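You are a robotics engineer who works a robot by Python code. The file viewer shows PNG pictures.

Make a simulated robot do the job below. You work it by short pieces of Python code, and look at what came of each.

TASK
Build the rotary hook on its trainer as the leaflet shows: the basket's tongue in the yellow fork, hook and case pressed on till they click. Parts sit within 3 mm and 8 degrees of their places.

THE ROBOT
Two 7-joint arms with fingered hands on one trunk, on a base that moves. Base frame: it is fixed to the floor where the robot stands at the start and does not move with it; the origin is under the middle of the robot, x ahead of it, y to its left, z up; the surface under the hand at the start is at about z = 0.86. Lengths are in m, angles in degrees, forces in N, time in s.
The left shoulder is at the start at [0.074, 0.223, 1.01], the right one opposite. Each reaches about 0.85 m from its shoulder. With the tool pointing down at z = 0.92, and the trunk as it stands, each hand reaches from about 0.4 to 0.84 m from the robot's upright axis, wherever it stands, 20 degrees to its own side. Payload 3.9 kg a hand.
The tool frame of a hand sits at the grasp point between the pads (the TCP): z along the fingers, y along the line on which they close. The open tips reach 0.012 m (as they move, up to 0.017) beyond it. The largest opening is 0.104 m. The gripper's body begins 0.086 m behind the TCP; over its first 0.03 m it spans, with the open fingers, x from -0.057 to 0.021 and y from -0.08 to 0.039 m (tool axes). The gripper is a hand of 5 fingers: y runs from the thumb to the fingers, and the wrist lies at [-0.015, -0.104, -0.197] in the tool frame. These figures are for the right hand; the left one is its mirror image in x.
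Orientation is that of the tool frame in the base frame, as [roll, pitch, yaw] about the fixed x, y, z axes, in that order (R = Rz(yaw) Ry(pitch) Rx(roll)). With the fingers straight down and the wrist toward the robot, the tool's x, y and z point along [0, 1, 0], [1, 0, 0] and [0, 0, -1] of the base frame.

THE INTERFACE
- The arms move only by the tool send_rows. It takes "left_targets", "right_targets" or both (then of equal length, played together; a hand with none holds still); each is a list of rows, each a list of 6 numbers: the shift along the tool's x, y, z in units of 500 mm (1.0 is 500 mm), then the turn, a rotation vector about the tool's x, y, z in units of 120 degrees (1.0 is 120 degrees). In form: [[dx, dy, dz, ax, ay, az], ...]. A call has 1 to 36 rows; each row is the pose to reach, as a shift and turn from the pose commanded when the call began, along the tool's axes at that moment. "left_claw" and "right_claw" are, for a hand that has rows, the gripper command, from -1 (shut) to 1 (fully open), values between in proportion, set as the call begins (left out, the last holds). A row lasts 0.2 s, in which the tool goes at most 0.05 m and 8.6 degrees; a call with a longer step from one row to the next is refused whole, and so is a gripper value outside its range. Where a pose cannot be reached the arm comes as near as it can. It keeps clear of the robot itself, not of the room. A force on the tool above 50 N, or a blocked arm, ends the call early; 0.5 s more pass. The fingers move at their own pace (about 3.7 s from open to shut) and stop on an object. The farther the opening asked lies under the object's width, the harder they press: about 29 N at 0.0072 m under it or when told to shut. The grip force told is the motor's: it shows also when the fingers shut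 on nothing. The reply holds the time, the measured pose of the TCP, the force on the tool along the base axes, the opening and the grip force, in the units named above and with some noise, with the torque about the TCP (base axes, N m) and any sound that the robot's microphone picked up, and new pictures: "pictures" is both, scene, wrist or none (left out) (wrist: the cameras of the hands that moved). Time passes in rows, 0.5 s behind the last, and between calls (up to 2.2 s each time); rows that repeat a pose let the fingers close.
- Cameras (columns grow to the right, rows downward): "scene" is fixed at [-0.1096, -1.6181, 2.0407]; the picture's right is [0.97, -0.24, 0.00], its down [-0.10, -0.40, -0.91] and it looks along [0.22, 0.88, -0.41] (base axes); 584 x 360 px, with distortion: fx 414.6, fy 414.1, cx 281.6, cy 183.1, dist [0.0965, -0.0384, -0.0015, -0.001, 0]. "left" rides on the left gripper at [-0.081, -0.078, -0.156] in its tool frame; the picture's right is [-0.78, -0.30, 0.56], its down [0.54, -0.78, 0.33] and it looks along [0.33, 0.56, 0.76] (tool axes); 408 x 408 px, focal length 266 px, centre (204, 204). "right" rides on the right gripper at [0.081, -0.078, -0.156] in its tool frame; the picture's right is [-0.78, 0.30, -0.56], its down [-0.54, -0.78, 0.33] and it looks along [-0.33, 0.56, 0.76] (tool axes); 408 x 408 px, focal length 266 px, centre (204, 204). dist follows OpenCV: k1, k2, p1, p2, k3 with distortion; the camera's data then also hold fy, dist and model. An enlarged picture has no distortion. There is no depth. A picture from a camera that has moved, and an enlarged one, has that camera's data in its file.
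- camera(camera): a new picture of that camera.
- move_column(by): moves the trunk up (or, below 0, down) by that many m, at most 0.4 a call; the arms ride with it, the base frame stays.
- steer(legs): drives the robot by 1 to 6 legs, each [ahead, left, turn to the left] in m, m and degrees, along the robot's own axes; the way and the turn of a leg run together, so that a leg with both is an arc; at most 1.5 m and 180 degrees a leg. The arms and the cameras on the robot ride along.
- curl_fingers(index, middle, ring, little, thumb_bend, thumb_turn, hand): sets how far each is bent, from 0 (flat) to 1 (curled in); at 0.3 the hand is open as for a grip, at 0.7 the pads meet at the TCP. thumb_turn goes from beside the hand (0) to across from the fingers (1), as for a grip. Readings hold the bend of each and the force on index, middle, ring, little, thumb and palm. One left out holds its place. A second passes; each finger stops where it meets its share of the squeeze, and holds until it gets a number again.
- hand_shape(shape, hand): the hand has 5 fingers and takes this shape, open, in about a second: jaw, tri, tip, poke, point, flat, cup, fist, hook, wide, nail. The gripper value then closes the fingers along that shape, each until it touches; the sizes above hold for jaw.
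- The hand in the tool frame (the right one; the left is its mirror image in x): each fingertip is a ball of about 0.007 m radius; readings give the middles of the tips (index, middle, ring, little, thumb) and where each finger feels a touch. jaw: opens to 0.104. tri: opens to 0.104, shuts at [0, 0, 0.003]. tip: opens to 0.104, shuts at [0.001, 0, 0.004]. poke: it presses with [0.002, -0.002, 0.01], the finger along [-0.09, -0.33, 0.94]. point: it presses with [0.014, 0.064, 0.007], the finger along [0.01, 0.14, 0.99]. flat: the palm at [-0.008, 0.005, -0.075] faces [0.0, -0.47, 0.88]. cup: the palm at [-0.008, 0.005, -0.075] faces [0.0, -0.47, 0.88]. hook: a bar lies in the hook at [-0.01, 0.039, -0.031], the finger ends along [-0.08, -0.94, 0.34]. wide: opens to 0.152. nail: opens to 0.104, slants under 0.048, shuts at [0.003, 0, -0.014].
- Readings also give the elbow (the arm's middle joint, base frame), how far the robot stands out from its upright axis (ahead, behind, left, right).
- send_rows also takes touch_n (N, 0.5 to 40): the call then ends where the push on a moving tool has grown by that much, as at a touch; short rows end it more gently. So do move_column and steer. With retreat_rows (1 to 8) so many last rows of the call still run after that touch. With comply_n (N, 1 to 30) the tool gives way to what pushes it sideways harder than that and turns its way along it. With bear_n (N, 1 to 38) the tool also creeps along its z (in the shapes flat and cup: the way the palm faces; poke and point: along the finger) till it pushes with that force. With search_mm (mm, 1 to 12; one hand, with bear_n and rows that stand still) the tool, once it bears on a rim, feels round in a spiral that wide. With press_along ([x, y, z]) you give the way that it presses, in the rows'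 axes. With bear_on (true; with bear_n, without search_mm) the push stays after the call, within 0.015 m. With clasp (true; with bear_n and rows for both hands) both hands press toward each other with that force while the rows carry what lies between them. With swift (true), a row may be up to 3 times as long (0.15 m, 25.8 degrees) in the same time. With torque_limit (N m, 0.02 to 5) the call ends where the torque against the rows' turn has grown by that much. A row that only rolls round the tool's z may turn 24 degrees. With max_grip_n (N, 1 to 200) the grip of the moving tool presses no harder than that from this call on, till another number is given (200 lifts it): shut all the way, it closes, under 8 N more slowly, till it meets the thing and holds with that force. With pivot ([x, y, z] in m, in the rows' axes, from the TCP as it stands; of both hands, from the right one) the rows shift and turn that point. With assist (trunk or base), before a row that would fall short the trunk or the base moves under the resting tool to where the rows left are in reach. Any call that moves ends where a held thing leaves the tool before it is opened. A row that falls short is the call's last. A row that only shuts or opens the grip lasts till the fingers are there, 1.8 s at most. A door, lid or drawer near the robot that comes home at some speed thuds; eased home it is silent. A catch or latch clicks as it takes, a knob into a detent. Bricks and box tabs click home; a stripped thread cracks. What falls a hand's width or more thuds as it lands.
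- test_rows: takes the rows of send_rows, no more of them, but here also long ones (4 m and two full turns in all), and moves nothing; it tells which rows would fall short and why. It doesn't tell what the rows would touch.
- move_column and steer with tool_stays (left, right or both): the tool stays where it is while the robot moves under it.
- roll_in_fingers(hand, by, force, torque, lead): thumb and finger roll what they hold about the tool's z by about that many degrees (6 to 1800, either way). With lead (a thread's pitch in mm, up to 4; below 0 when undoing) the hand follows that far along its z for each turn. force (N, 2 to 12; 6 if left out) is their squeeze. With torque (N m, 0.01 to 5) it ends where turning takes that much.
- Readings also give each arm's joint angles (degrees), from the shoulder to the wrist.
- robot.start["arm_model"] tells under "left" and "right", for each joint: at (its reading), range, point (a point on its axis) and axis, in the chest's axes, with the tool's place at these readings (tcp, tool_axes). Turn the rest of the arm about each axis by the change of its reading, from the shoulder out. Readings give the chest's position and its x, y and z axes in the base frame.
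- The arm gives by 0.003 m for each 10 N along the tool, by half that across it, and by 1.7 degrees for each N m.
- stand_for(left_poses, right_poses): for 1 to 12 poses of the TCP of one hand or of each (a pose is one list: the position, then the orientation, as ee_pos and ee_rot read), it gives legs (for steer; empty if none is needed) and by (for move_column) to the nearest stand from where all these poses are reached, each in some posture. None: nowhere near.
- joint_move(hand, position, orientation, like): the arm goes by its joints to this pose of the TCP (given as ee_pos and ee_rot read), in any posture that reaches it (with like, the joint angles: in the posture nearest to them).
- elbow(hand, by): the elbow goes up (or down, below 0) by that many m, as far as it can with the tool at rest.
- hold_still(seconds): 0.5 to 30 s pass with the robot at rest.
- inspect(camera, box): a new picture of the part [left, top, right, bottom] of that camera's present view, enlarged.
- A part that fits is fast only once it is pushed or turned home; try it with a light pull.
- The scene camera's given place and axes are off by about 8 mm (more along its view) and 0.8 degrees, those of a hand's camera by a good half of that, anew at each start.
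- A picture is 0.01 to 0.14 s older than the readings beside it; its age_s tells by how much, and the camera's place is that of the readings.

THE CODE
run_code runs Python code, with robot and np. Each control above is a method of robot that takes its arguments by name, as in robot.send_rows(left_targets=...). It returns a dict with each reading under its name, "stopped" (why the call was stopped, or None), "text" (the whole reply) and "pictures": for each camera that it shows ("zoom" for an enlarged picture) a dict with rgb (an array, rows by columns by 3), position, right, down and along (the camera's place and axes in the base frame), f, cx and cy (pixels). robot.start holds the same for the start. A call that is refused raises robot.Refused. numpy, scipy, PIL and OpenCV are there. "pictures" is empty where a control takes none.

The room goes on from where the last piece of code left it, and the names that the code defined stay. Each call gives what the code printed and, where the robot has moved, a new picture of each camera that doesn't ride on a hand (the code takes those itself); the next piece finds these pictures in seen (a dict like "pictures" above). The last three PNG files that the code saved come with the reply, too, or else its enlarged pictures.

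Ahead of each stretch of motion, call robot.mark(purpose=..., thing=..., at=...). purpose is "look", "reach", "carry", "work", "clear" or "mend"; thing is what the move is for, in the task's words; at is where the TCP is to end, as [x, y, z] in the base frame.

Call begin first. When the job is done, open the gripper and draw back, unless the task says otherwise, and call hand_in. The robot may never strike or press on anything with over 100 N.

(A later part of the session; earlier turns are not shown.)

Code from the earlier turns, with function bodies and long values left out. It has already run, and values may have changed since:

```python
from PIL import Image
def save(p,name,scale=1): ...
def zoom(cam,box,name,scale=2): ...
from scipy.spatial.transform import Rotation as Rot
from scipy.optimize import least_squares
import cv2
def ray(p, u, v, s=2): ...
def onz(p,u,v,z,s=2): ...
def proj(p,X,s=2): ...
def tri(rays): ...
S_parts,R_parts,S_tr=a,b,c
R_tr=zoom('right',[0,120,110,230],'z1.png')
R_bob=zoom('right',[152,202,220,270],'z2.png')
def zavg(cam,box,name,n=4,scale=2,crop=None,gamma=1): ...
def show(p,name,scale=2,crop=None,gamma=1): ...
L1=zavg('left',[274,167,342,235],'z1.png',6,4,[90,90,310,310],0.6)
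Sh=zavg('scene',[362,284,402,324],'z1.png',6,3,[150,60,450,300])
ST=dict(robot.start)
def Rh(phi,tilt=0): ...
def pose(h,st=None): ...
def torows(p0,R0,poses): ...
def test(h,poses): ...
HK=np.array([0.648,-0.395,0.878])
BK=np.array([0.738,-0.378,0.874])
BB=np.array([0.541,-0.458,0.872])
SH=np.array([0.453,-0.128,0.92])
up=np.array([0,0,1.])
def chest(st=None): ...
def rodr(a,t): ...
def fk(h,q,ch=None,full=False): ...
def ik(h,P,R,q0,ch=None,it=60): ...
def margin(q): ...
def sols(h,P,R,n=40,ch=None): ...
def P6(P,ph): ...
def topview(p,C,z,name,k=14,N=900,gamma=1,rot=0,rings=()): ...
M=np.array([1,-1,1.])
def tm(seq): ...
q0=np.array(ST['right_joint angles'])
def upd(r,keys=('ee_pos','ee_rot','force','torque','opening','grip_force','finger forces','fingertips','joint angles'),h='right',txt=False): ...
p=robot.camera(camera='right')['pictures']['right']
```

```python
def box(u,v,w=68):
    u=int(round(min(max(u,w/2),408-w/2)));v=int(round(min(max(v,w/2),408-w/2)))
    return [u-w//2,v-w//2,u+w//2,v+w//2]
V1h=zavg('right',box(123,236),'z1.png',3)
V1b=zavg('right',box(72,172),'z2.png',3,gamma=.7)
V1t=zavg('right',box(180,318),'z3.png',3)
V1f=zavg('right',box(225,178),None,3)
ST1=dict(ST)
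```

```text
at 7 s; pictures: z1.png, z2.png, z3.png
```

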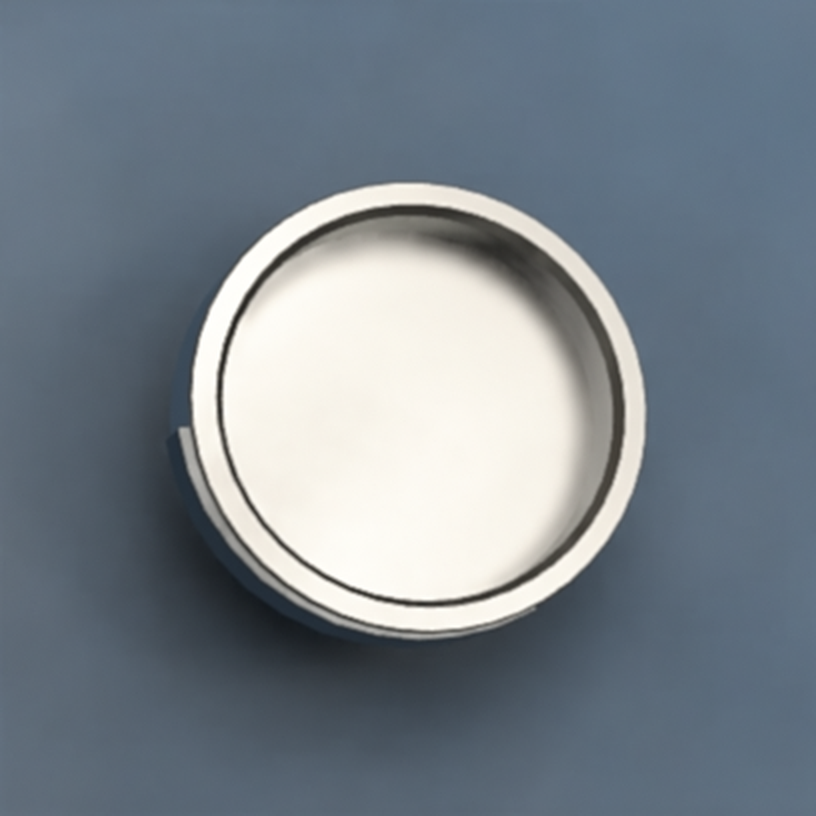

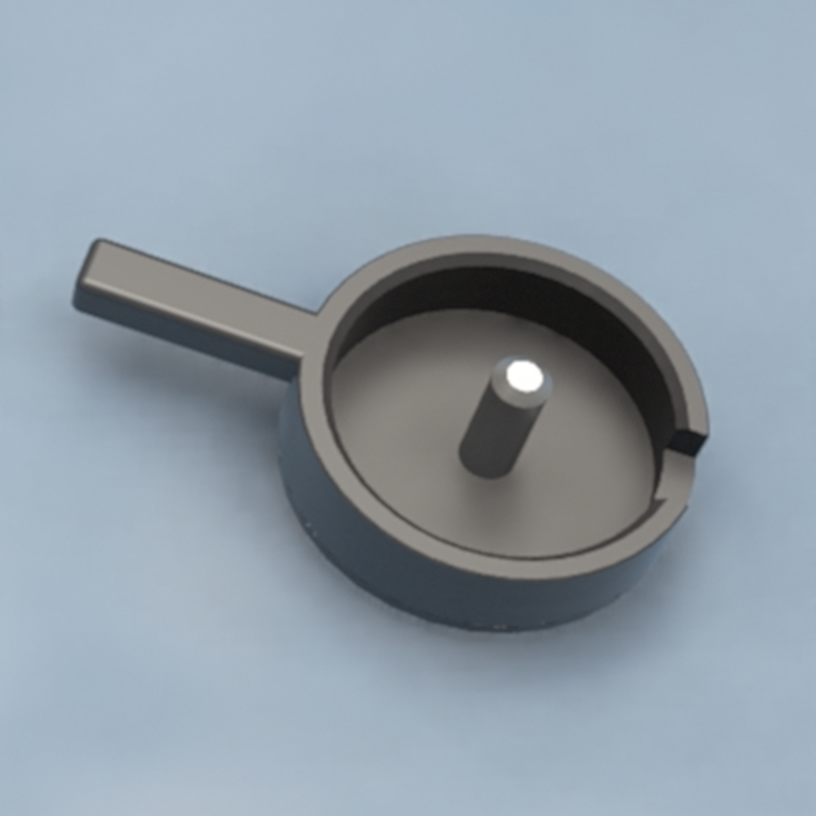

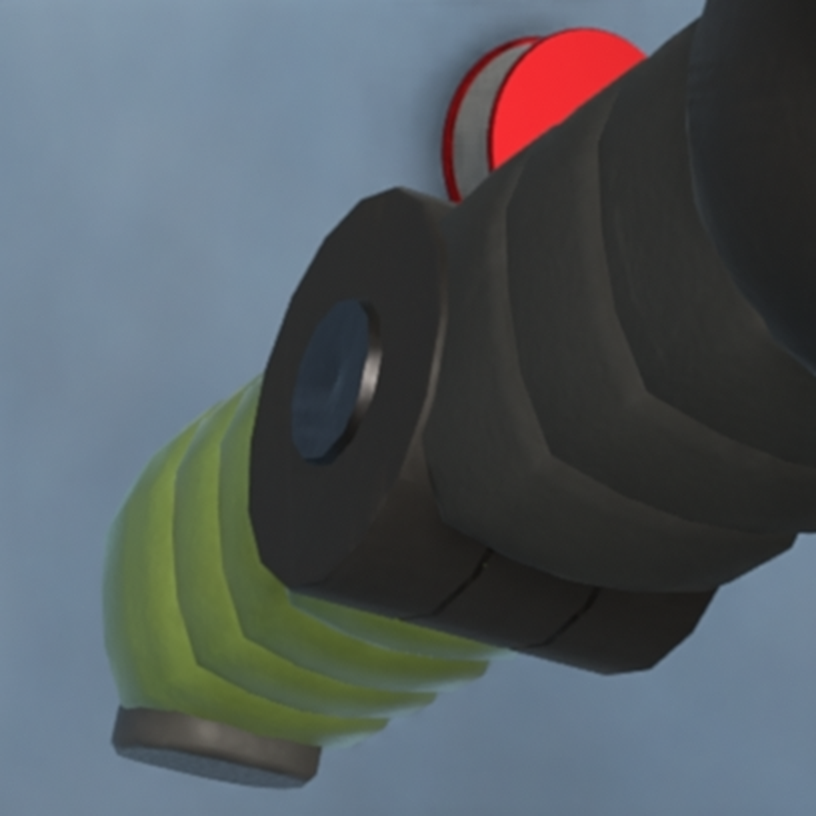

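```python
from scipy.ndimage import map_coordinates, gaussian_filter
def circ(C,r,a,R=None):
    P=np.c_[r*np.cos(a),r*np.sin(a),0*a]
    return np.array(C)+(R.apply(P) if R is not None else P)
def over(p,name,curves=(),pts=(),s=2,gamma=1):
    im=np.array(Image.fromarray((255*(np.clip(p['rgb'],0,255)/255.)**gamma).astype(np.uint8)).resize((int(p['rgb'].shape[1]*s),int(p['rgb'].shape[0]*s)),Image.LANCZOS))
    cols=[(255,0,0),(0,255,0),(255,0,255),(0,255,255),(255,255,0),(0,0,255)]
    for i,c in enumerate(curves):
        for u,v in proj(p,c,s): cv2.circle(im,(int(u*16),int(v*16)),16,cols[i%6],-1,cv2.LINE_AA,4)
    for P in pts:
        u,v=proj(p,P,s)[0];cv2.drawMarker(im,(int(round(u)),int(round(v))),(255,0,0),cv2.MARKER_CROSS,12,1)
    Image.fromarray(im).save(name)
AA=np.radians(np.arange(0,360,5.))
def ball(p,C,r):
    d=C-p['position'];d/=np.linalg.norm(d);e1=np.cross(d,[0,0,1]);e1/=np.linalg.norm(e1);e2=np.cross(d,e1)
    return C+r*(np.outer(np.cos(AA),e1)+np.outer(np.sin(AA),e2))
def tips(h,st=None):
    st=st or ST;P,R=pose(h,st);return P+R.apply(st[h+'_fingertips'])
T=tips('right')
over(V1t,'z1.png',[ball(V1t,T[4],.007)],[T[4]]);over(V1f,'z2.png',[ball(V1f,T[i],.007) for i in(0,1)],T[:2])
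print('pin',tri([ray(R_parts,477,224),ray(V1b,525,375)]))
print('hook',tri([ray(R_parts,398,603),ray(V1h,419,407)]))
print('tongue',tri([ray(R_parts,373,78),ray(V1b,93,260)]))
for z in(.875,.88,.885): print(z,np.linalg.norm(onz(V1h,191,400,z)-onz(V1h,647,414,z)),np.linalg.norm(onz(V1h,410,182,z)-onz(V1h,428,632,z)),onz(V1h,419,407,z))
```

```text
pin (array([ 0.7397, -0.38  ,  0.8843]), [np.float64(0.0032046645895064353), np.float64(0.0032046645895065107)])
hook (array([ 0.6494, -0.3974,  0.8847]), [np.float64(0.002646048793700821), np.float64(0.0026460487937009884)])
tongue (array([ 0.7613, -0.3493,  0.8768]), [np.float64(0.003074915035858737), np.float64(0.00307491503585864)])
0.875 0.04655740301123684 0.04657222754899055 [ 0.6511 -0.4042  0.875 ]
0.88 0.04581105156828659 0.045825638457150285 [ 0.6505 -0.4022  0.88  ]
0.885 0.04506470012533631 0.04507904936531011 [ 0.6499 -0.4001  0.885 ]
at 7 s; pictures: z1.png, z2.png
```

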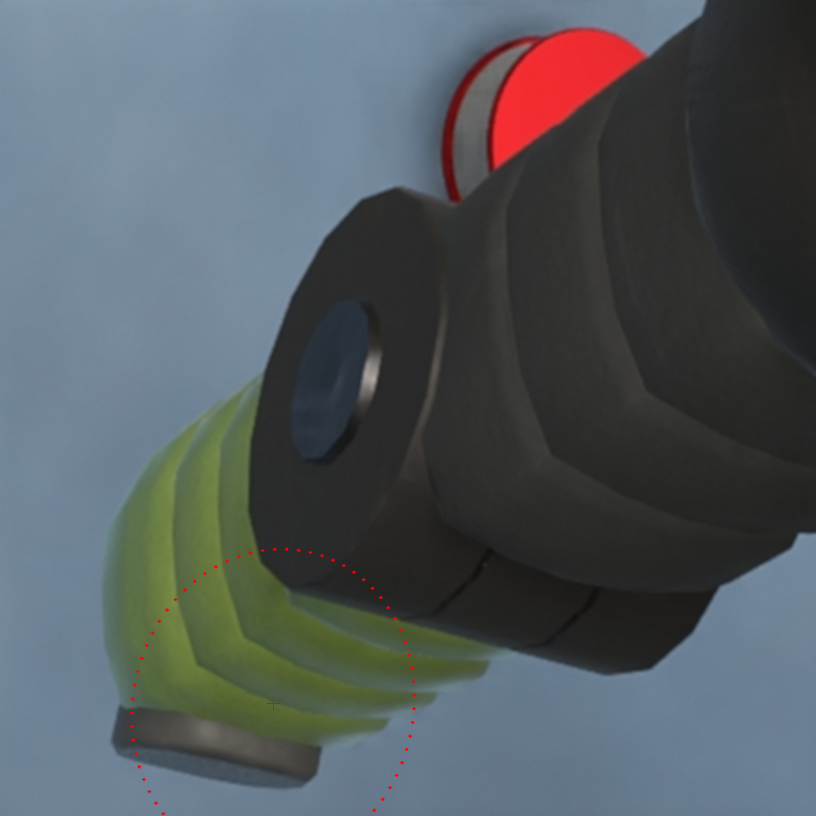

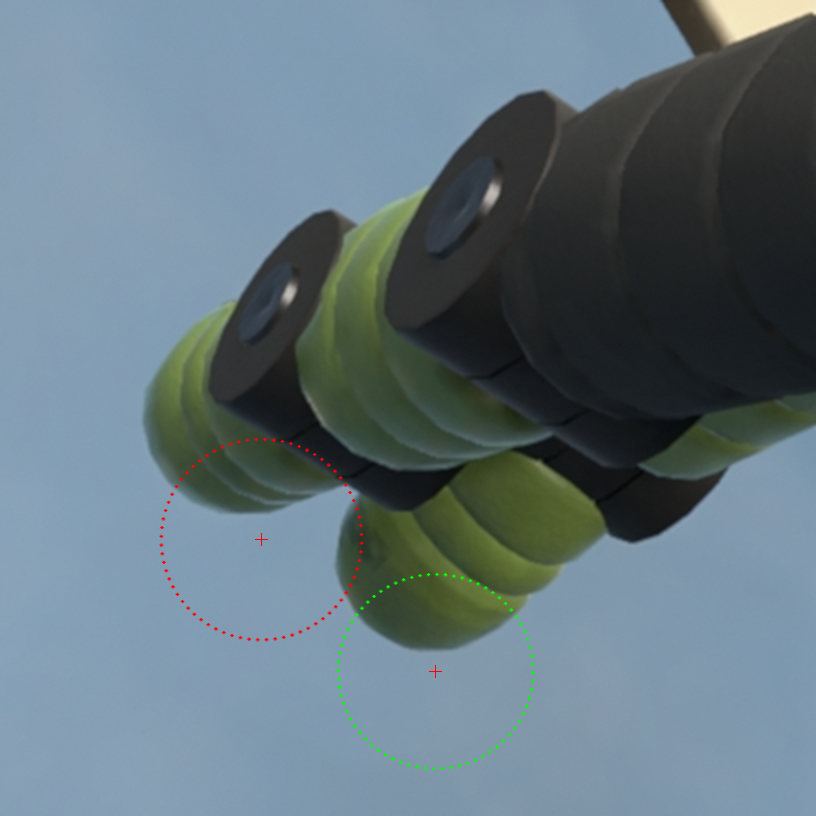

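```python
CAL={'right':np.zeros(6),'left':np.zeros(6),'scene':np.zeros(6)}
def cor(p,cam='right',c=None):
    c=CAL[cam] if c is None else c
    R=np.array([p['right'],p['down'],p['along']]).T
    q=dict(p);q['position']=np.array(p['position'])+R@c[:3]
    R2=R@Rot.from_rotvec(c[3:]).as_matrix()
    q['right'],q['down'],q['along']=R2.T
    return q
OBS=[] # cam,pic,u,v,scale,point(name or xyz),sigma(m at the point)
def ob(cam,p,u,v,pt,sig=0.0005,s=2): OBS.append((cam,{k:v_ for k,v_ in p.items() if k!='rgb'},u,v,s,pt,sig))
ob('right',V1f,245,414,T[0],.0007);ob('right',V1f,434,552,T[1],.0007);ob('right',V1t,246,603,T[4],.001)
ob('right',R_parts,477,224,'pin',.001);ob('right',V1b,525,375,'pin',.0006);ob('scene',S_parts,780,216,'pin',.0007)
ob('right',R_parts,398,603,'hook',.001);ob('right',V1h,419,407,'hook',.0006);ob('scene',S_parts,550,294,'hook',.0007)
ob('right',R_parts,373,78,'tongue',.001);ob('right',V1b,93,260,'tongue',.0007);ob('scene',S_parts,789,161,'tongue',.0007)
ob('right',R_bob,426,404,'bob',.001);ob('scene',S_parts,323,515,'bob',.0007)
ob('right',R_tr,342,367,'s1',.001);ob('scene',S_tr,899,561,'s1',.0007)
ob('right',R_tr,149,711,'s2',.001);ob('scene',S_tr,695,621,'s2',.0007)
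PT={}
def bundle(verbose=True,extra=None):
    names=sorted({o[5] for o in OBS if isinstance(o[5],str)})
    for n in names:
        if n not in PT: PT[n]=tri([ray(cor(o[1],o[0]),o[2],o[3],o[4]) for o in OBS if isinstance(o[5],str) and o[5]==n])[0]
    cams=['right','left','scene']
    pri={'right':np.r_[[.004]*3,np.radians([.4]*3)],'left':np.r_[[.004]*3,np.radians([.4]*3)],'scene':np.r_[.008,.008,.015,np.radians([.8]*3)]}
    def f(x):
        cal={c:x[6*i:6*i+6] for i,c in enumerate(cams)};P={n:x[18+3*i:21+3*i] for i,n in enumerate(names)}
        res=[cal[c]/pri[c] for c in cams]
        for cam,p,u,v,s,pt,sig in OBS:
            q=cor(p,cam,cal[cam]);X=P[pt] if isinstance(pt,str) else pt
            z=(X-q['position'])@q['along']
            res.append((proj(q,X,s)[0]-[u,v])/s/q['f']*z/sig)
        if extra: res.append(extra(P))
        return np.concatenate(res)
    x0=np.concatenate([CAL[c] for c in cams]+[PT[n] for n in names])
    s=least_squares(f,x0,x_scale=1e-3)
    sd=np.sqrt(np.diag(np.linalg.inv(s.jac.T@s.jac)))
    for i,c in enumerate(cams):
        CAL[c]=s.x[6*i:6*i+6]
        if verbose: print(c,(CAL[c][:3]*1e3).round(1),np.degrees(CAL[c][3:]).round(2),'sd',(sd[6*i:6*i+3]*1e3).round(1),np.degrees(sd[6*i+3:6*i+6]).round(2))
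    for i,n in enumerate(names):
        PT[n]=s.x[18+3*i:21+3*i]
        if verbose: print(n,PT[n],(sd[18+3*i:21+3*i]*1e3).round(1))
    if verbose: print('res',np.linalg.norm(s.fun[18:18+2*len(OBS)].reshape(-1,2),axis=1).round(1))
bundle()
Sf=zavg('scene',[350,240,410,300],None,3)
over(cor(Sf,'scene'),'z1.png',[ball(cor(Sf,'scene'),T[i],.007) for i in(0,1,4)])
```

```text
right [0.5 7.3 5.1] [-0.19  0.1   0.06] sd [0.8 1.  1.6] [0.23 0.16 0.3 ]
left [-0.  0. -0.] [ 0. -0. -0.] sd [4. 4. 4.] [0.4 0.4 0.4]
scene [ 2.7 -0.2 -2.6] [-0.09  0.83 -0.14] sd [ 7.3  7.6 10.7] [0.27 0.23 0.46]
bob [ 0.5373 -0.4643  0.8695] [1.3 1.7 3.5]
hook [ 0.6424 -0.4016  0.8806] [1.  1.3 3.4]
pin [ 0.7323 -0.3847  0.8801] [1.6 1.4 3.7]
s1 [ 0.5042 -0.182   0.8694] [2.1 2.  5.3]
s2 [ 0.4179 -0.1969  0.8686] [1.9 2.  5.7]
tongue [ 0.7532 -0.354   0.8738] [1.9 1.3 3.9]
res [0.6 0.6 0.4 0.3 0.3 0.2 0.4 0.3 0.1 0.2 0.1 0.1 0.1 0.1 0.1 0.  0.1 0.1]
at 7 s; pictures: z1.png
```

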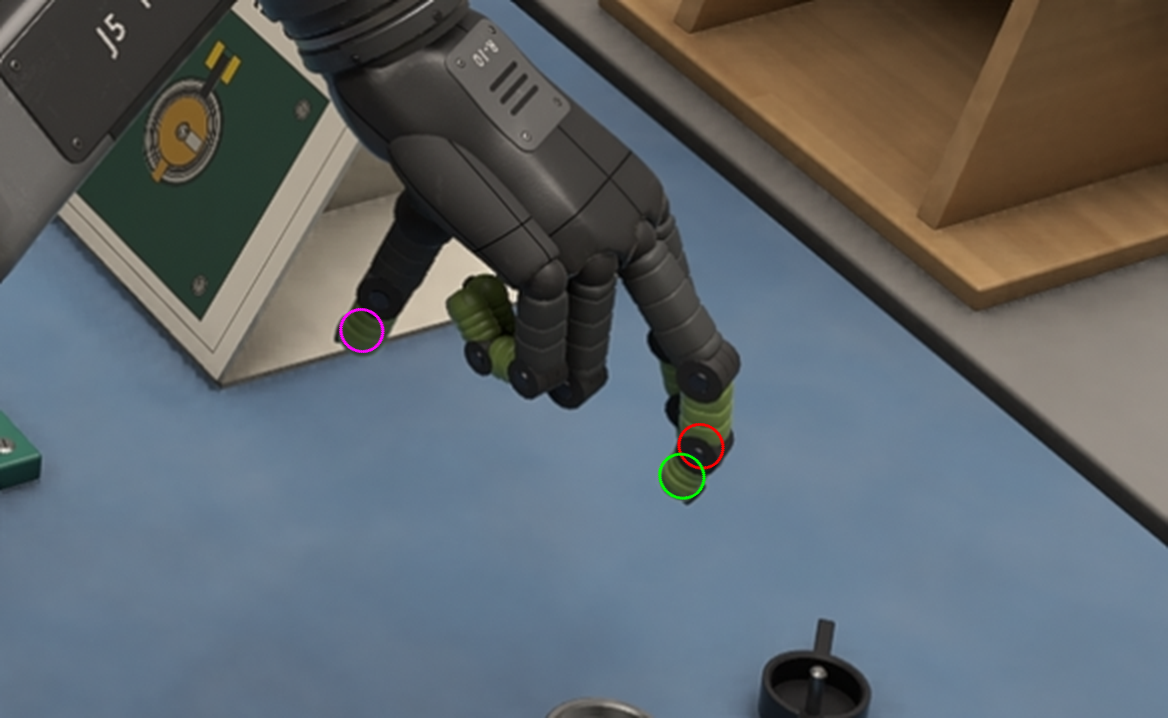

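```python
ob('scene',Sf,361,329,T[4],.001);ob('scene',Sf,683,477,T[1],.001);bundle(False)
from scipy.spatial.transform import Slerp
def claw(op): return float(np.clip(2*op/0.104-1,-1,1))
def line(p0,R0,p1,R1,step=0.035,astep=7.5,n=None,ease=True):
    p1=np.array(p1,float);rv=(R0.inv()*R1).as_rotvec()
    k=1.3 if ease else 1
    n=n or int(max(1,np.ceil(k*np.linalg.norm(p1-p0)/step),np.ceil(k*np.degrees(np.linalg.norm(rv))/astep)))
    t=np.arange(1,n+1)/n
    s=t-0.3*np.sin(2*np.pi*t)/(2*np.pi) if ease else t
    return [(p0+(p1-p0)*a,R0*Rot.from_rotvec(rv*a)) for a in s]
def go(h,p1,R1=None,op=None,step=0.035,n=None,hold=0,ease=True,**kw):
    p0,R0=pose(h);R1=R0 if R1 is None else R1
    ps=line(p0,R0,p1,R1,step,n=n,ease=ease);ps+=[ps[-1]]*hold
    a={h+'_targets':torows(p0,R0,ps)}
    if op is not None:a[h+'_claw']=claw(op)
    return upd(robot.send_rows(**a,**kw),h=h)
def look(cam,X,name,n=3,w=68,gamma=1,scale=2):
    p=cor(robot.camera(camera=cam)['pictures'][cam],cam)
    u,v=proj(p,X,1)[0]
    if cam=='scene': bx=[int(u-30),int(v-30),int(u+30),int(v+30)]
    else: bx=box(u,v,w)
    return zavg(cam,bx,name,n,scale,gamma=gamma)
H=PT['hook'];print(H)
robot.mark(purpose='reach',thing='hook',at=[float(H[0]),float(H[1]),0.886])
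go('right',[H[0],H[1],0.915],Rh(-76),op=0.064,step=0.025)
V2h=look('right',H,'z1.png',w=80);V2b=look('right',PT['pin'],'z2.png',w=110,gamma=.7);S2=look('scene',H,'z3.png');ST2=dict(ST)
```

```text
[ 0.6424 -0.4016  0.8809]
t 9.0 stopped: None
   ee_pos [0.6395, -0.4017, 0.9183]
   ee_rot [179.9, 0.1, 13.9]
   force [-0.3, -0.8, 0.5]
   torque [-0.04, 0.0, -0.01]
   opening 0.0635
   grip_force 0.0
   finger forces [0.0, 0.1, 0.0, 0.0, 0.0, 0.0]
   fingertips [[0.0088, 0.0387, 0.0042], [-0.0077, 0.0387, 0.0041], [-0.0251, -0.0073, -0.0556], [-0.0379, -0.0097, -0.0627], [-0.0001, -0.0392, 0.0034]]
   joint angles [122.6, 40.9, -104.5, 69.4, 67.5, -101.0, 98.2]
  * right joints allow a turn about the tool's z of [50.0, -150.0]
at 9 s; pictures: scene, z1.png, z2.png, z3.png
```

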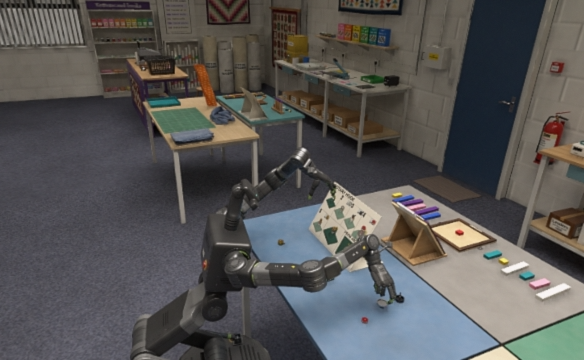

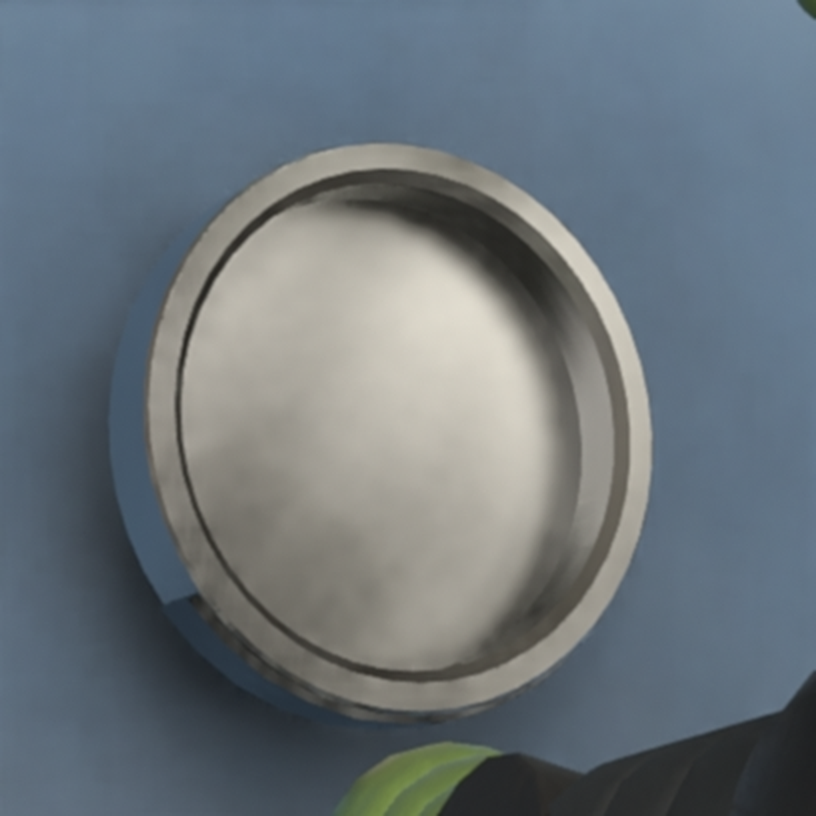

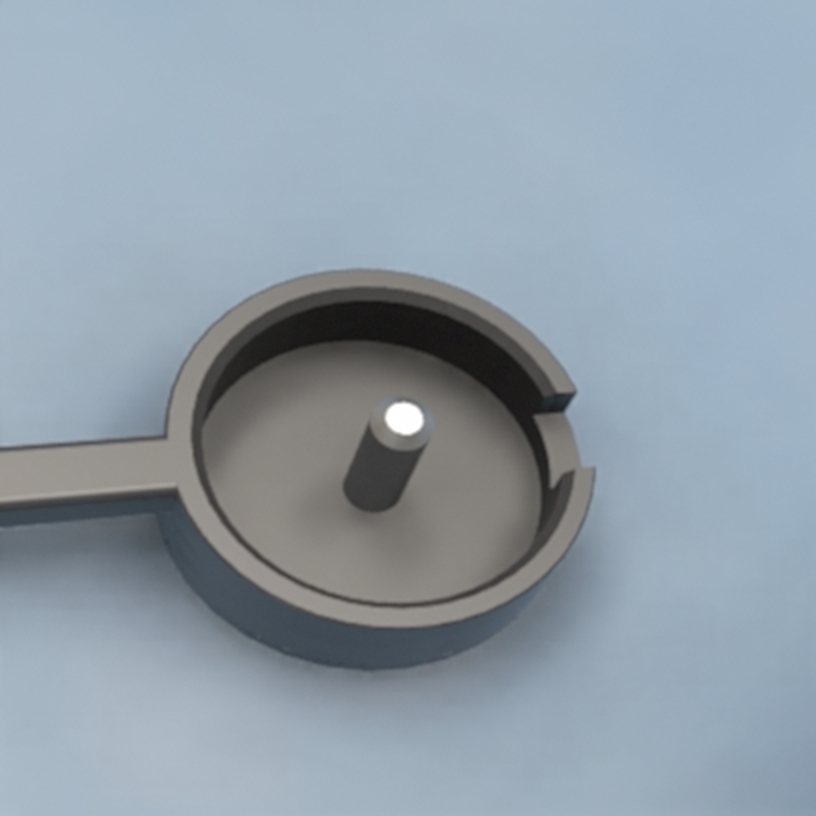

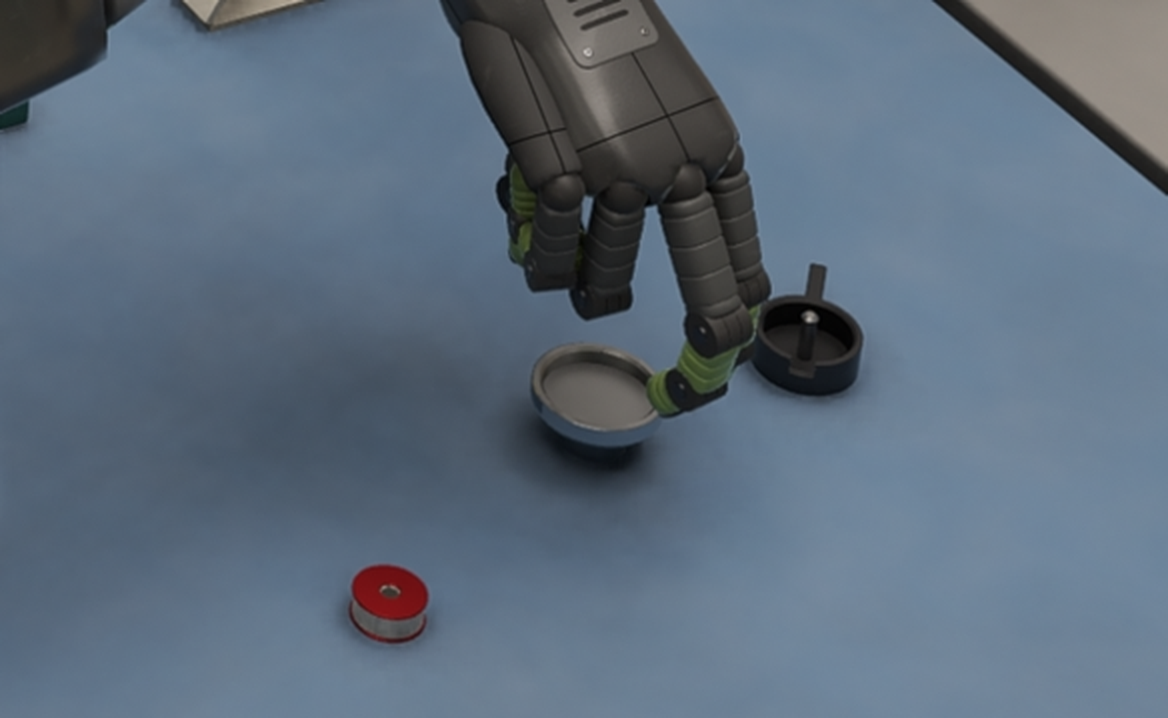

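```python
def edges(p,C,r,angs,w=0.0012,R=None,sign=0):
    img=gaussian_filter(np.asarray(p['rgb'],float)**.5,(0.7,0.7,0));out=[]
    t=np.linspace(-w,w,41)
    for a in angs:
        uv=proj(p,np.array([circ(C,r+x,np.array([a]),R)[0] for x in t]),1)
        if uv.min()<2 or uv[:,0].max()>img.shape[1]-3 or uv[:,1].max()>img.shape[0]-3: continue
        s=np.array([map_coordinates(img[...,c],[uv[:,1],uv[:,0]],order=3,prefilter=False) for c in range(3)])
        g=np.gradient(s,axis=1);m=np.linalg.norm(g,axis=0) if sign==0 else sign*g.sum(0)
        i=np.argmax(m)
        if 0<i<40: out.append(uv[i])
    return np.array(out)
def fitc(p,C,r,angs=AA,ws=(.002,.001,.0005),fix='z',sign=0):
    C=np.array(C,float)
    for w in ws:
        E=edges(p,C,r,angs,w,sign=sign)
        def f(x):
            z,rr=(C[2],x[2]) if fix=='z' else ((x[2],r) if fix=='r' else (C[2],r))
            P=np.array([onz(p,u,v,z,1) for u,v in E]);return (np.linalg.norm(P[:,:2]-x[:2],axis=1)-rr)*1e3
        s=least_squares(f,[C[0],C[1],r if fix=='z' else C[2]],loss='cauchy',f_scale=.15,x_scale=1e-3)
        C[:2]=s.x[:2]
        if fix=='z': r=s.x[2]
        elif fix=='r': C[2]=s.x[2]
    return C,r,np.median(np.abs(s.fun)),len(E)
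r=robot.camera(camera='right');print(r.keys(),r['pictures']['right']['position'],V2h['position'],pose('right')[0]+pose('right')[1].apply([.081,-.078,-.156]))
OBS[:]=[o for o in OBS if not(isinstance(o[5],str) and o[5]=='hook' and o[0]=='right')]
for p,uv,sg in[(R_parts,(398,603),.001),(V1h,(419,407),.0006),(V2h,(401,426),.0005)]:
    q=cor(p);res=fitc(q,onz(q,*uv,.881),.0225,ws=(.001,.0006));print(res)
    ob('right',p,*proj(q,res[0])[0],'hook',sg)
ob('right',V2b,404,417,'pin',.0005)
bundle()
q=cor(V2h);Cc,rr,_,_=fitc(q,PT['hook'],.0225,ws=(.001,.0006))
over(q,'z1.png',[circ(Cc,rr,AA),circ(Cc-.008*up,rr,AA),circ(Cc-.006*up,.0192,AA)])
q=cor(Sh,'scene');Cc=PT['hook'];over(q,'z2.png',[circ(Cc,rr,AA),circ(Cc-.008*up,rr,AA),circ(Cc-.02*up,.011,AA[::2])],s=3)
```

```text
dict_keys(['stopped', 'text', 'taken', 'pictures']) [ 0.7026 -0.3072  1.0736] [ 0.7026 -0.3072  1.0736] [ 0.6996 -0.3062  1.074 ]
(array([ 0.6432, -0.4023,  0.881 ]), np.float64(0.02228339225961952), np.float64(0.059282609895124766), 72)
(array([ 0.6424, -0.4017,  0.881 ]), np.float64(0.02279129964768655), np.float64(0.11682923841278489), 62)
(array([ 0.6421, -0.4014,  0.881 ]), np.float64(0.02208221523650625), np.float64(0.01780434019910647), 72)
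right [0.5 7.1 5. ] [-0.22  0.07 -0.03] sd [0.6 0.7 1.3] [0.12 0.11 0.22]
left [-0.  0. -0.] [ 0. -0.  0.] sd [4. 4. 4.] [0.4 0.4 0.4]
scene [ 3.7 -0.8 -1.4] [-0.13  0.78 -0.21] sd [6.5 7.2 7.7] [0.24 0.22 0.3 ]
bob [ 0.5373 -0.4641  0.8695] [1.2 1.1 1.4]
hook [ 0.6423 -0.4015  0.8809] [0.6 0.7 1.1]
pin [ 0.7321 -0.3842  0.88  ] [0.8 0.8 1.4]
s1 [ 0.5039 -0.1818  0.8689] [1.7 1.7 2.6]
s2 [ 0.4176 -0.1968  0.868 ] [1.7 1.7 3. ]
tongue [ 0.7529 -0.3536  0.8738] [1.1 0.9 1.7]
res [0.8 0.6 0.4 0.3 0.8 0.  0.2 0.4 0.2 0.1 0.  0.  0.  0.  0.2 0.2 0.5 0.3
 0.5 0.2 0.3 0.5]
at 9 s; pictures: z1.png, z2.png
```

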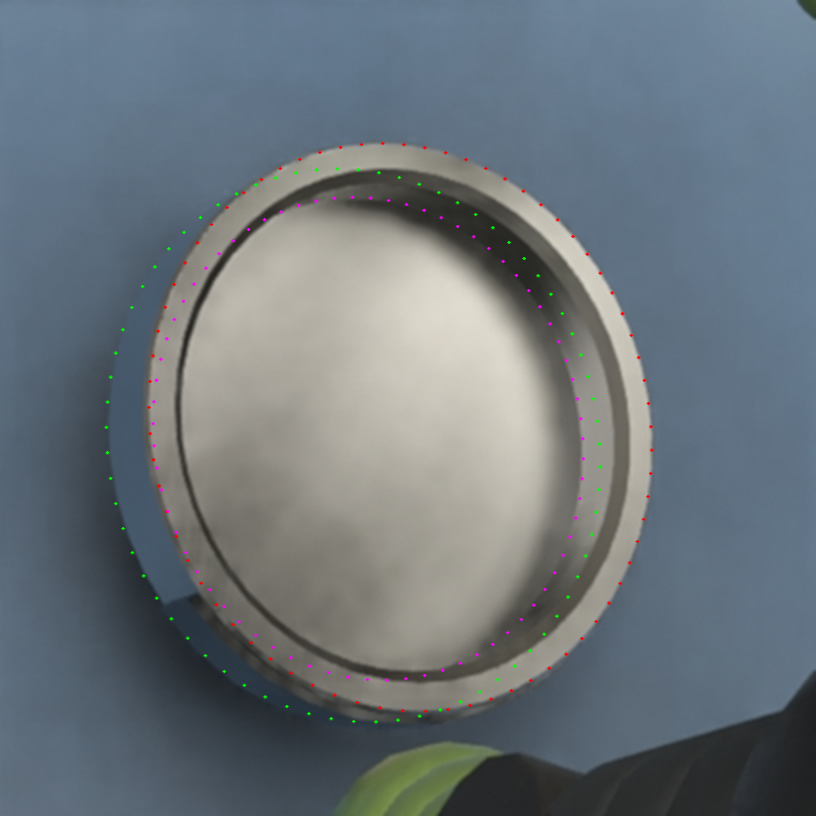

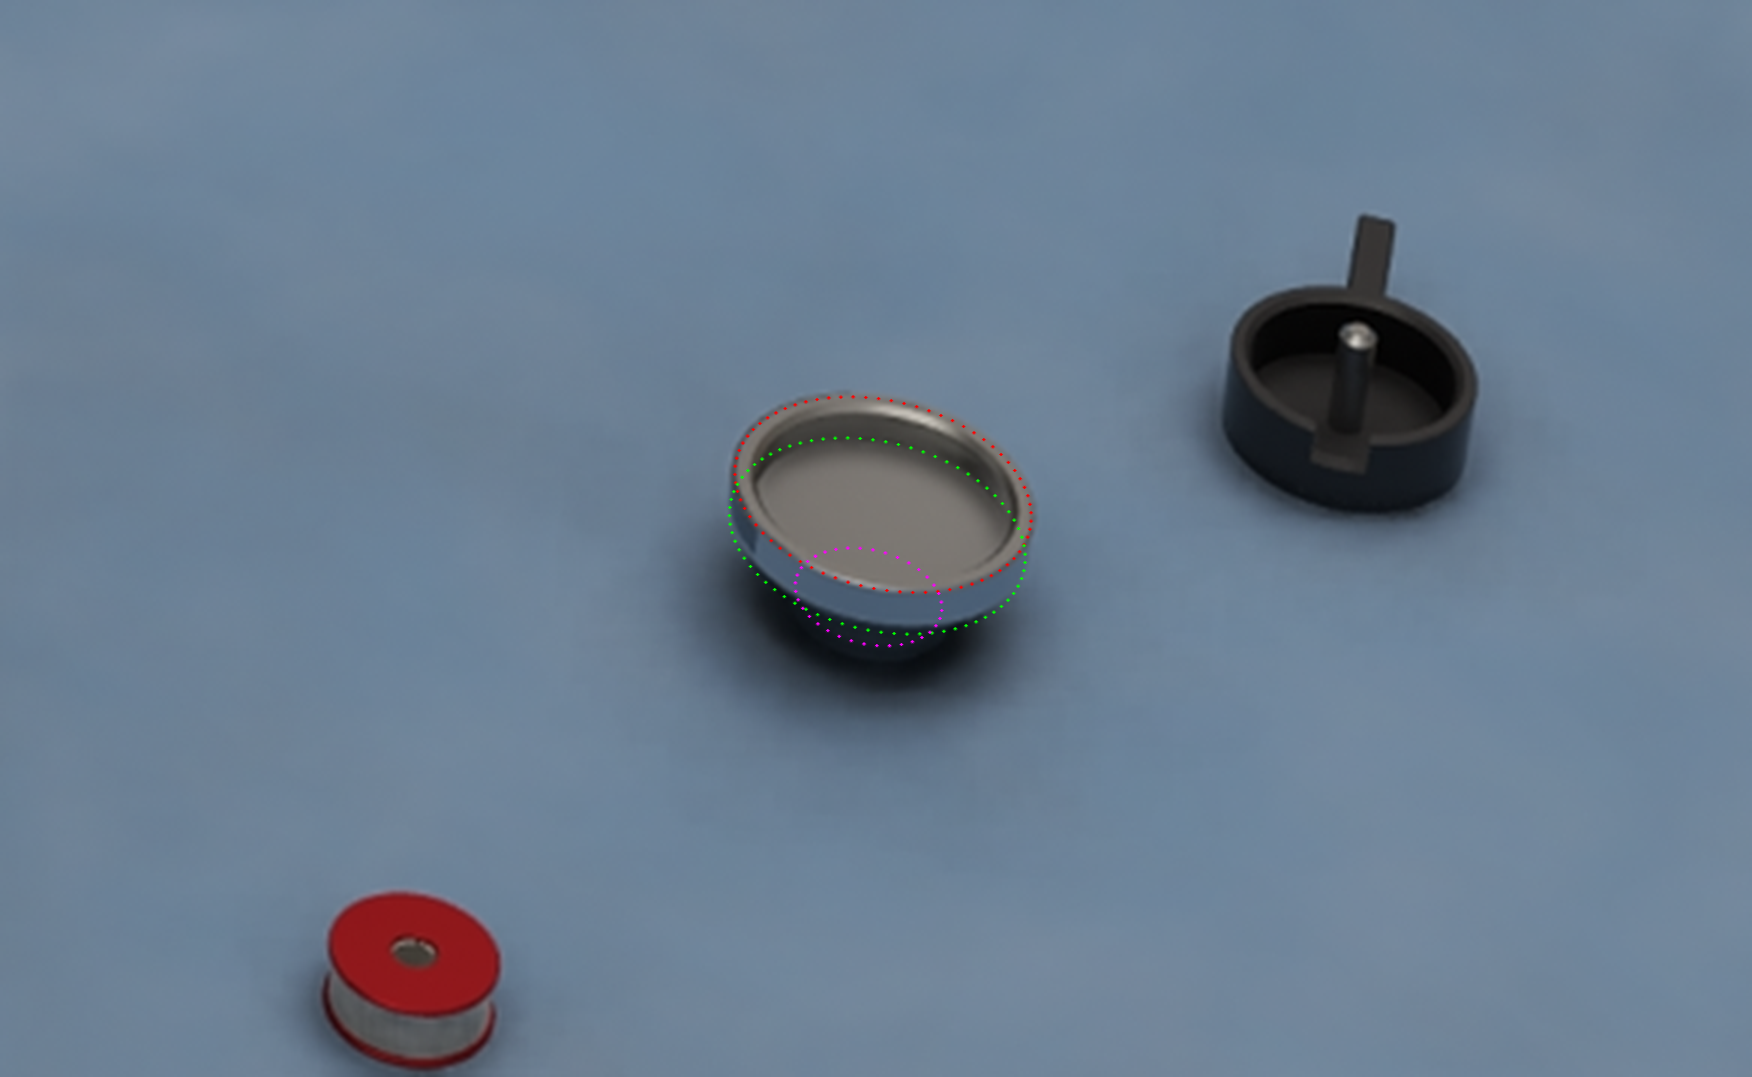

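```python
def camR(p): return Rot.from_matrix(np.array([p['right'],p['down'],p['along']]).T)
def mount(h,st,p):
    P,R=pose(h,st);return R.inv().apply(p['position']-P),R.inv()*camR(p)
m0=mount('right',robot.start,R_parts);m1=mount('right',ST1,V1h);m2=mount('right',ST2,V2h);ml=mount('left',robot.start,L1)
for m in(m0,m1,m2,ml): print(m[0],m[1].as_euler('xyz',degrees=True))
MT={'right':((m0[0]+m1[0])/2,Rot.concatenate([m0[1],m1[1]]).mean()),'left':ml}
def tcp_of(h,p):
    R=camR(p)*MT[h][1].inv();return p['position']-R.apply(MT[h][0]),R
def now(h):
    P,R=tcp_of(h,robot.camera(camera=h)['pictures'][h])
    ST[h+'_ee_pos']=list(P);ST[h+'_ee_rot']=list(R.as_euler('xyz',degrees=True));return P,R
P,R=now('right');print(P,R.as_euler('xyz',degrees=True))
def ang(d): return np.degrees(np.arctan2(d[1],d[0]))
H=PT['hook']
print(ang(onz(cor(V2h),197,593,.880)-H),ang(onz(cor(V1h),190,427,.880)-H),ang(onz(cor(V1h),535,608,.880)-H),ang(PT['s1']-PT['s2']))
print(robot.test_rows(right_targets=[[0,0,0,0,0,0]])['text'],tips('right'))
```

```text
[ 0.0813 -0.0777 -0.1552] [ 23.8634  33.9791 159.252 ]
[ 0.0812 -0.0774 -0.1583] [ 23.6822  33.8144 159.0494]
[ 0.0837 -0.0763 -0.1556] [ 23.4991  33.8238 159.0998]
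[-0.082  -0.0778 -0.1556] [  23.4423  -33.8479 -159.0426]
[ 0.6418 -0.4016  0.9168] [-179.8619    0.1128   13.7984]
76.81437780264744 75.39470059092744 -171.76531903407363 9.841863123883352
every row is in reach
right fingertips at the last pose, as now bent (base frame): [[0.659, -0.438, 0.912], [0.643, -0.442, 0.912], [0.615, -0.4, 0.972], [0.603, -0.402, 0.978], [0.632, -0.364, 0.913]] [[ 0.6595 -0.4371  0.9125]
 [ 0.6435 -0.441   0.9126]
 [ 0.6158 -0.4006  0.9725]
 [ 0.6028 -0.4013  0.9796]
 [ 0.6323 -0.3635  0.9135]]
at 9 s; pictures: scene
```

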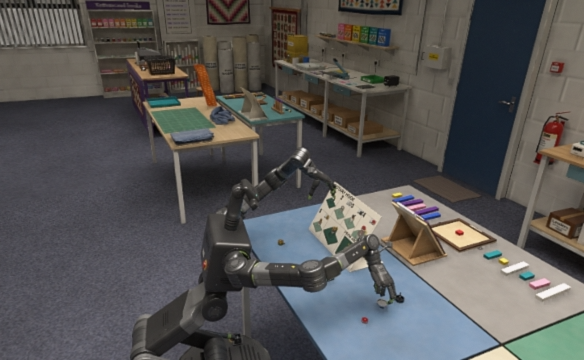

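```python
MT['right']=(np.array([0.0812,-0.0777,-0.156]),Rot.concatenate([m0[1],m1[1],m2[1]]).mean())
P1,R1=tcp_of('right',V1h);Tn=P1+R1.apply(ST1['right_fingertips'])
for i,o in enumerate(OBS):
    if not isinstance(o[5],str):
        j=int(np.argmin(np.linalg.norm(T-o[5],axis=1)));OBS[i]=o[:5]+(Tn[j],o[6])
bundle()
H=PT['hook'];q=cor(V2h);H,rh,_,_=fitc(q,H,.0221,ws=(.001,.0006));print(H,rh)
print(now('right')[0])
G=H+np.array([0,0,0.0005])
robot.mark(purpose='reach',thing='hook',at=list(map(float,G)))
go('right',G,Rh(-76),op=0.054,step=0.012)
print(now('right')[0])
V3=look('right',H,'z1.png',w=130);S3=look('scene',H,'z2.png')
print(tips('right')-H)
```

```text
right [1.4 5.9 3.5] [-0.23  0.14 -0.01] sd [0.6 0.7 1.3] [0.12 0.11 0.22]
left [-0. -0.  0.] [ 0. -0. -0.] sd [4. 4. 4.] [0.4 0.4 0.4]
scene [ 4.2 -1.2 -1.7] [-0.08  0.78 -0.23] sd [6.5 7.2 7.7] [0.24 0.22 0.3 ]
bob [ 0.5378 -0.4642  0.8718] [1.2 1.1 1.4]
hook [ 0.6427 -0.4017  0.8833] [0.6 0.7 1.1]
pin [ 0.7324 -0.3844  0.8825] [0.8 0.8 1.4]
s1 [ 0.5044 -0.182   0.8713] [1.7 1.7 2.6]
s2 [ 0.4183 -0.1968  0.8703] [1.7 1.7 2.9]
tongue [ 0.7532 -0.3539  0.8764] [1.1 0.9 1.7]
res [0.7 0.6 0.3 0.3 0.8 0.  0.2 0.4 0.2 0.1 0.  0.  0.  0.  0.2 0.1 0.5 0.3
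 0.5 0.2 0.3 0.5]
[ 0.6426 -0.4016  0.8833] 0.022086546620912195
[ 0.642  -0.402   0.9177]
t 10.2 stopped: None
   ee_pos [0.6433, -0.4019, 0.8853]
   ee_rot [179.9, 0.0, 13.9]
   force [-0.6, 0.1, 1.4]
   torque [0.02, 0.0, 0.0]
   opening 0.0537
   grip_force 0.0
   finger forces [0.1, 0.1, 0.0, 0.0, 0.0, 0.0]
   fingertips [[0.0088, 0.0334, 0.0042], [-0.0095, 0.0336, 0.0035], [-0.0251, -0.0073, -0.0556], [-0.0379, -0.0097, -0.0627], [-0.0002, -0.0352, 0.0035]]
   joint angles [119.1, 41.5, -104.4, 70.7, 66.1, -98.7, 100.6]
  * right joints allow a turn about the tool's z of [50.0, -150.0]
[ 0.6432 -0.4027  0.8851]
[[ 0.0172 -0.0314 -0.0024]
 [-0.0005 -0.036  -0.0018]
 [-0.0255 -0.0002  0.0574]
 [-0.0385 -0.0009  0.0645]
 [-0.008   0.033  -0.0016]]
at 10 s; pictures: scene, z1.png, z2.png
```

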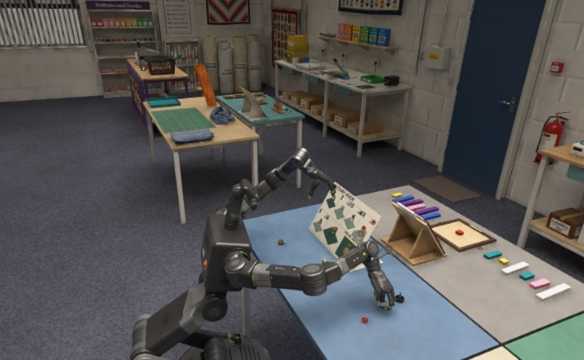

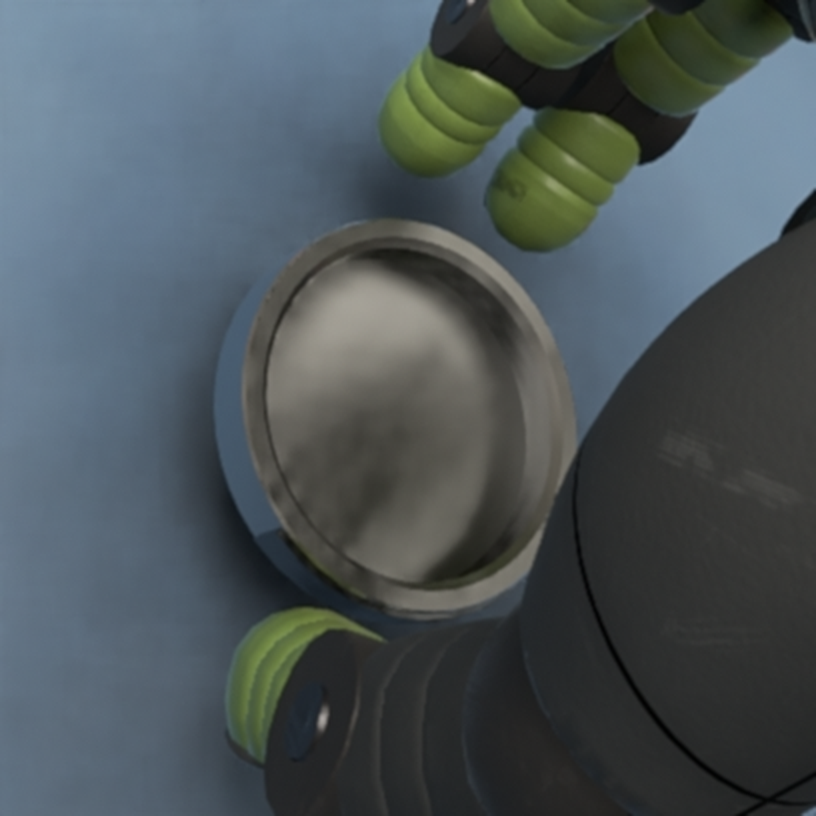

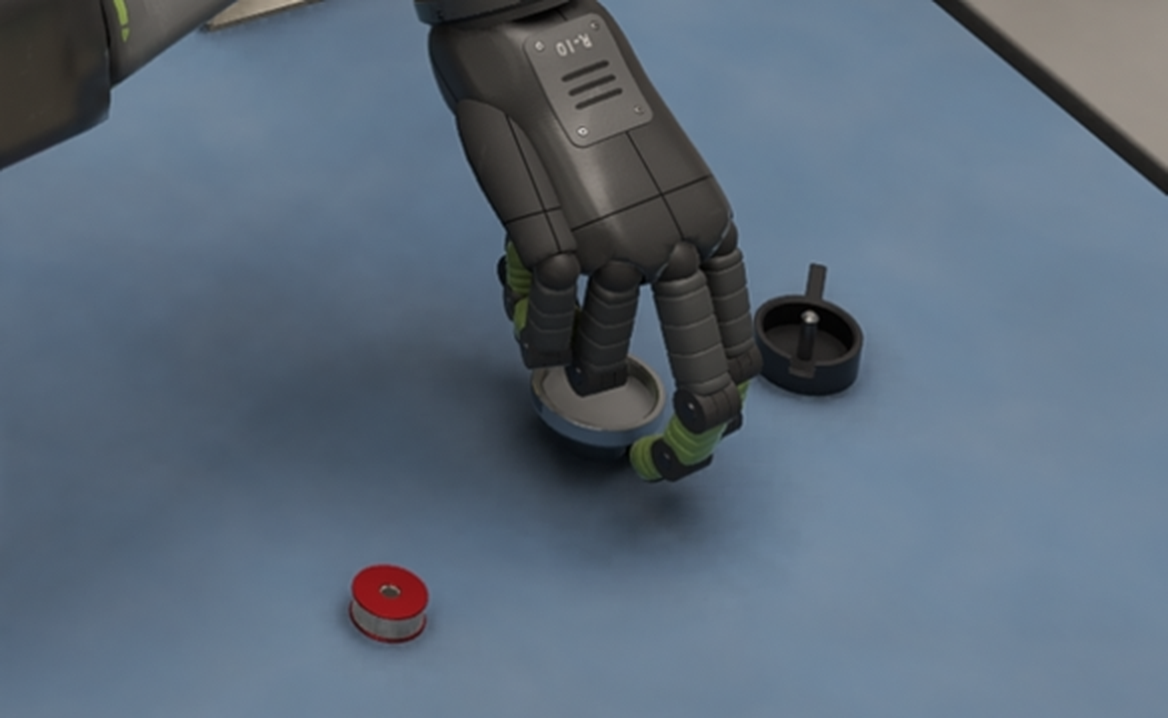

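```python
print(now('right')[0],tcp_of('right',V3)[0])
P3,R3=tcp_of('right',V3);T3=P3+R3.apply(ST['right_fingertips'])
q=cor(V3);print(proj(q,T3))
res=fitc(q,H,.0221,ws=(.001,.0006));print(res);print(fitc(q,H,.02209,ws=(.001,.0006),fix='r'))
ob('right',V3,*proj(q,res[0])[0],'hook',.0005);ob('right',V3,431,125,T3[0],.0005);ob('right',V3,538,199,T3[1],.0005);ob('scene',S3,651,458,T3[1],.001)
bundle()
q=cor(V3);res=fitc(q,PT['hook'],.0221,ws=(.001,.0006));print(res,R3.inv().apply(res[0]-P3))
over(q,'z1.png',[ball(q,T3[i],.007) for i in(0,1,4)]+[circ(res[0],res[1],AA)])
```

```text
[ 0.6432 -0.4027  0.8851] [ 0.6432 -0.4027  0.8851]
[[ 428.7161  132.3342]
 [ 545.3003  207.0048]
 [ 960.5632  468.8884]
 [1120.2927  547.317 ]
 [ 298.1983  703.5192]]
(array([ 0.6419, -0.4025,  0.8833]), np.float64(0.02224968163692446), np.float64(0.1343116435870706), 65)
(array([ 0.6422, -0.4019,  0.8843]), 0.02209, np.float64(0.14718293963640258), 65)
right [1.8 6.4 4.1] [-0.25  0.09 -0.1 ] sd [0.5 0.5 1.3] [0.1  0.09 0.21]
left [-0.  0. -0.] [ 0. -0.  0.] sd [4. 4. 4.] [0.4 0.4 0.4]
scene [ 5.8 -2.5 -3.8] [-0.06  0.76  0.04] sd [6.4 7.  7. ] [0.24 0.22 0.26]
bob [ 0.5366 -0.4644  0.8721] [1.  1.  1.3]
hook [ 0.6417 -0.4018  0.8833] [0.5 0.6 0.8]
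pin [ 0.7317 -0.3845  0.8818] [0.7 0.7 1.1]
s1 [ 0.5029 -0.183   0.873 ] [1.5 1.6 2.5]
s2 [ 0.4167 -0.198   0.8726] [1.5 1.6 2.7]
tongue [ 0.7524 -0.354   0.8756] [1.  0.9 1.3]
res [0.7 0.8 0.7 0.2 0.9 0.1 0.4 0.3 0.2 0.1 0.3 0.2 0.3 0.2 0.2 0.1 0.8 0.7
 0.5 0.5 0.9 0.6 1.1 1.1 1.7 1.2]
(array([ 0.6412, -0.4024,  0.8833]), np.float64(0.022069242389908865), np.float64(0.11945494243955149), 67) [-0.0019 -0.0007  0.0018]
at 10 s; pictures: z1.png
```

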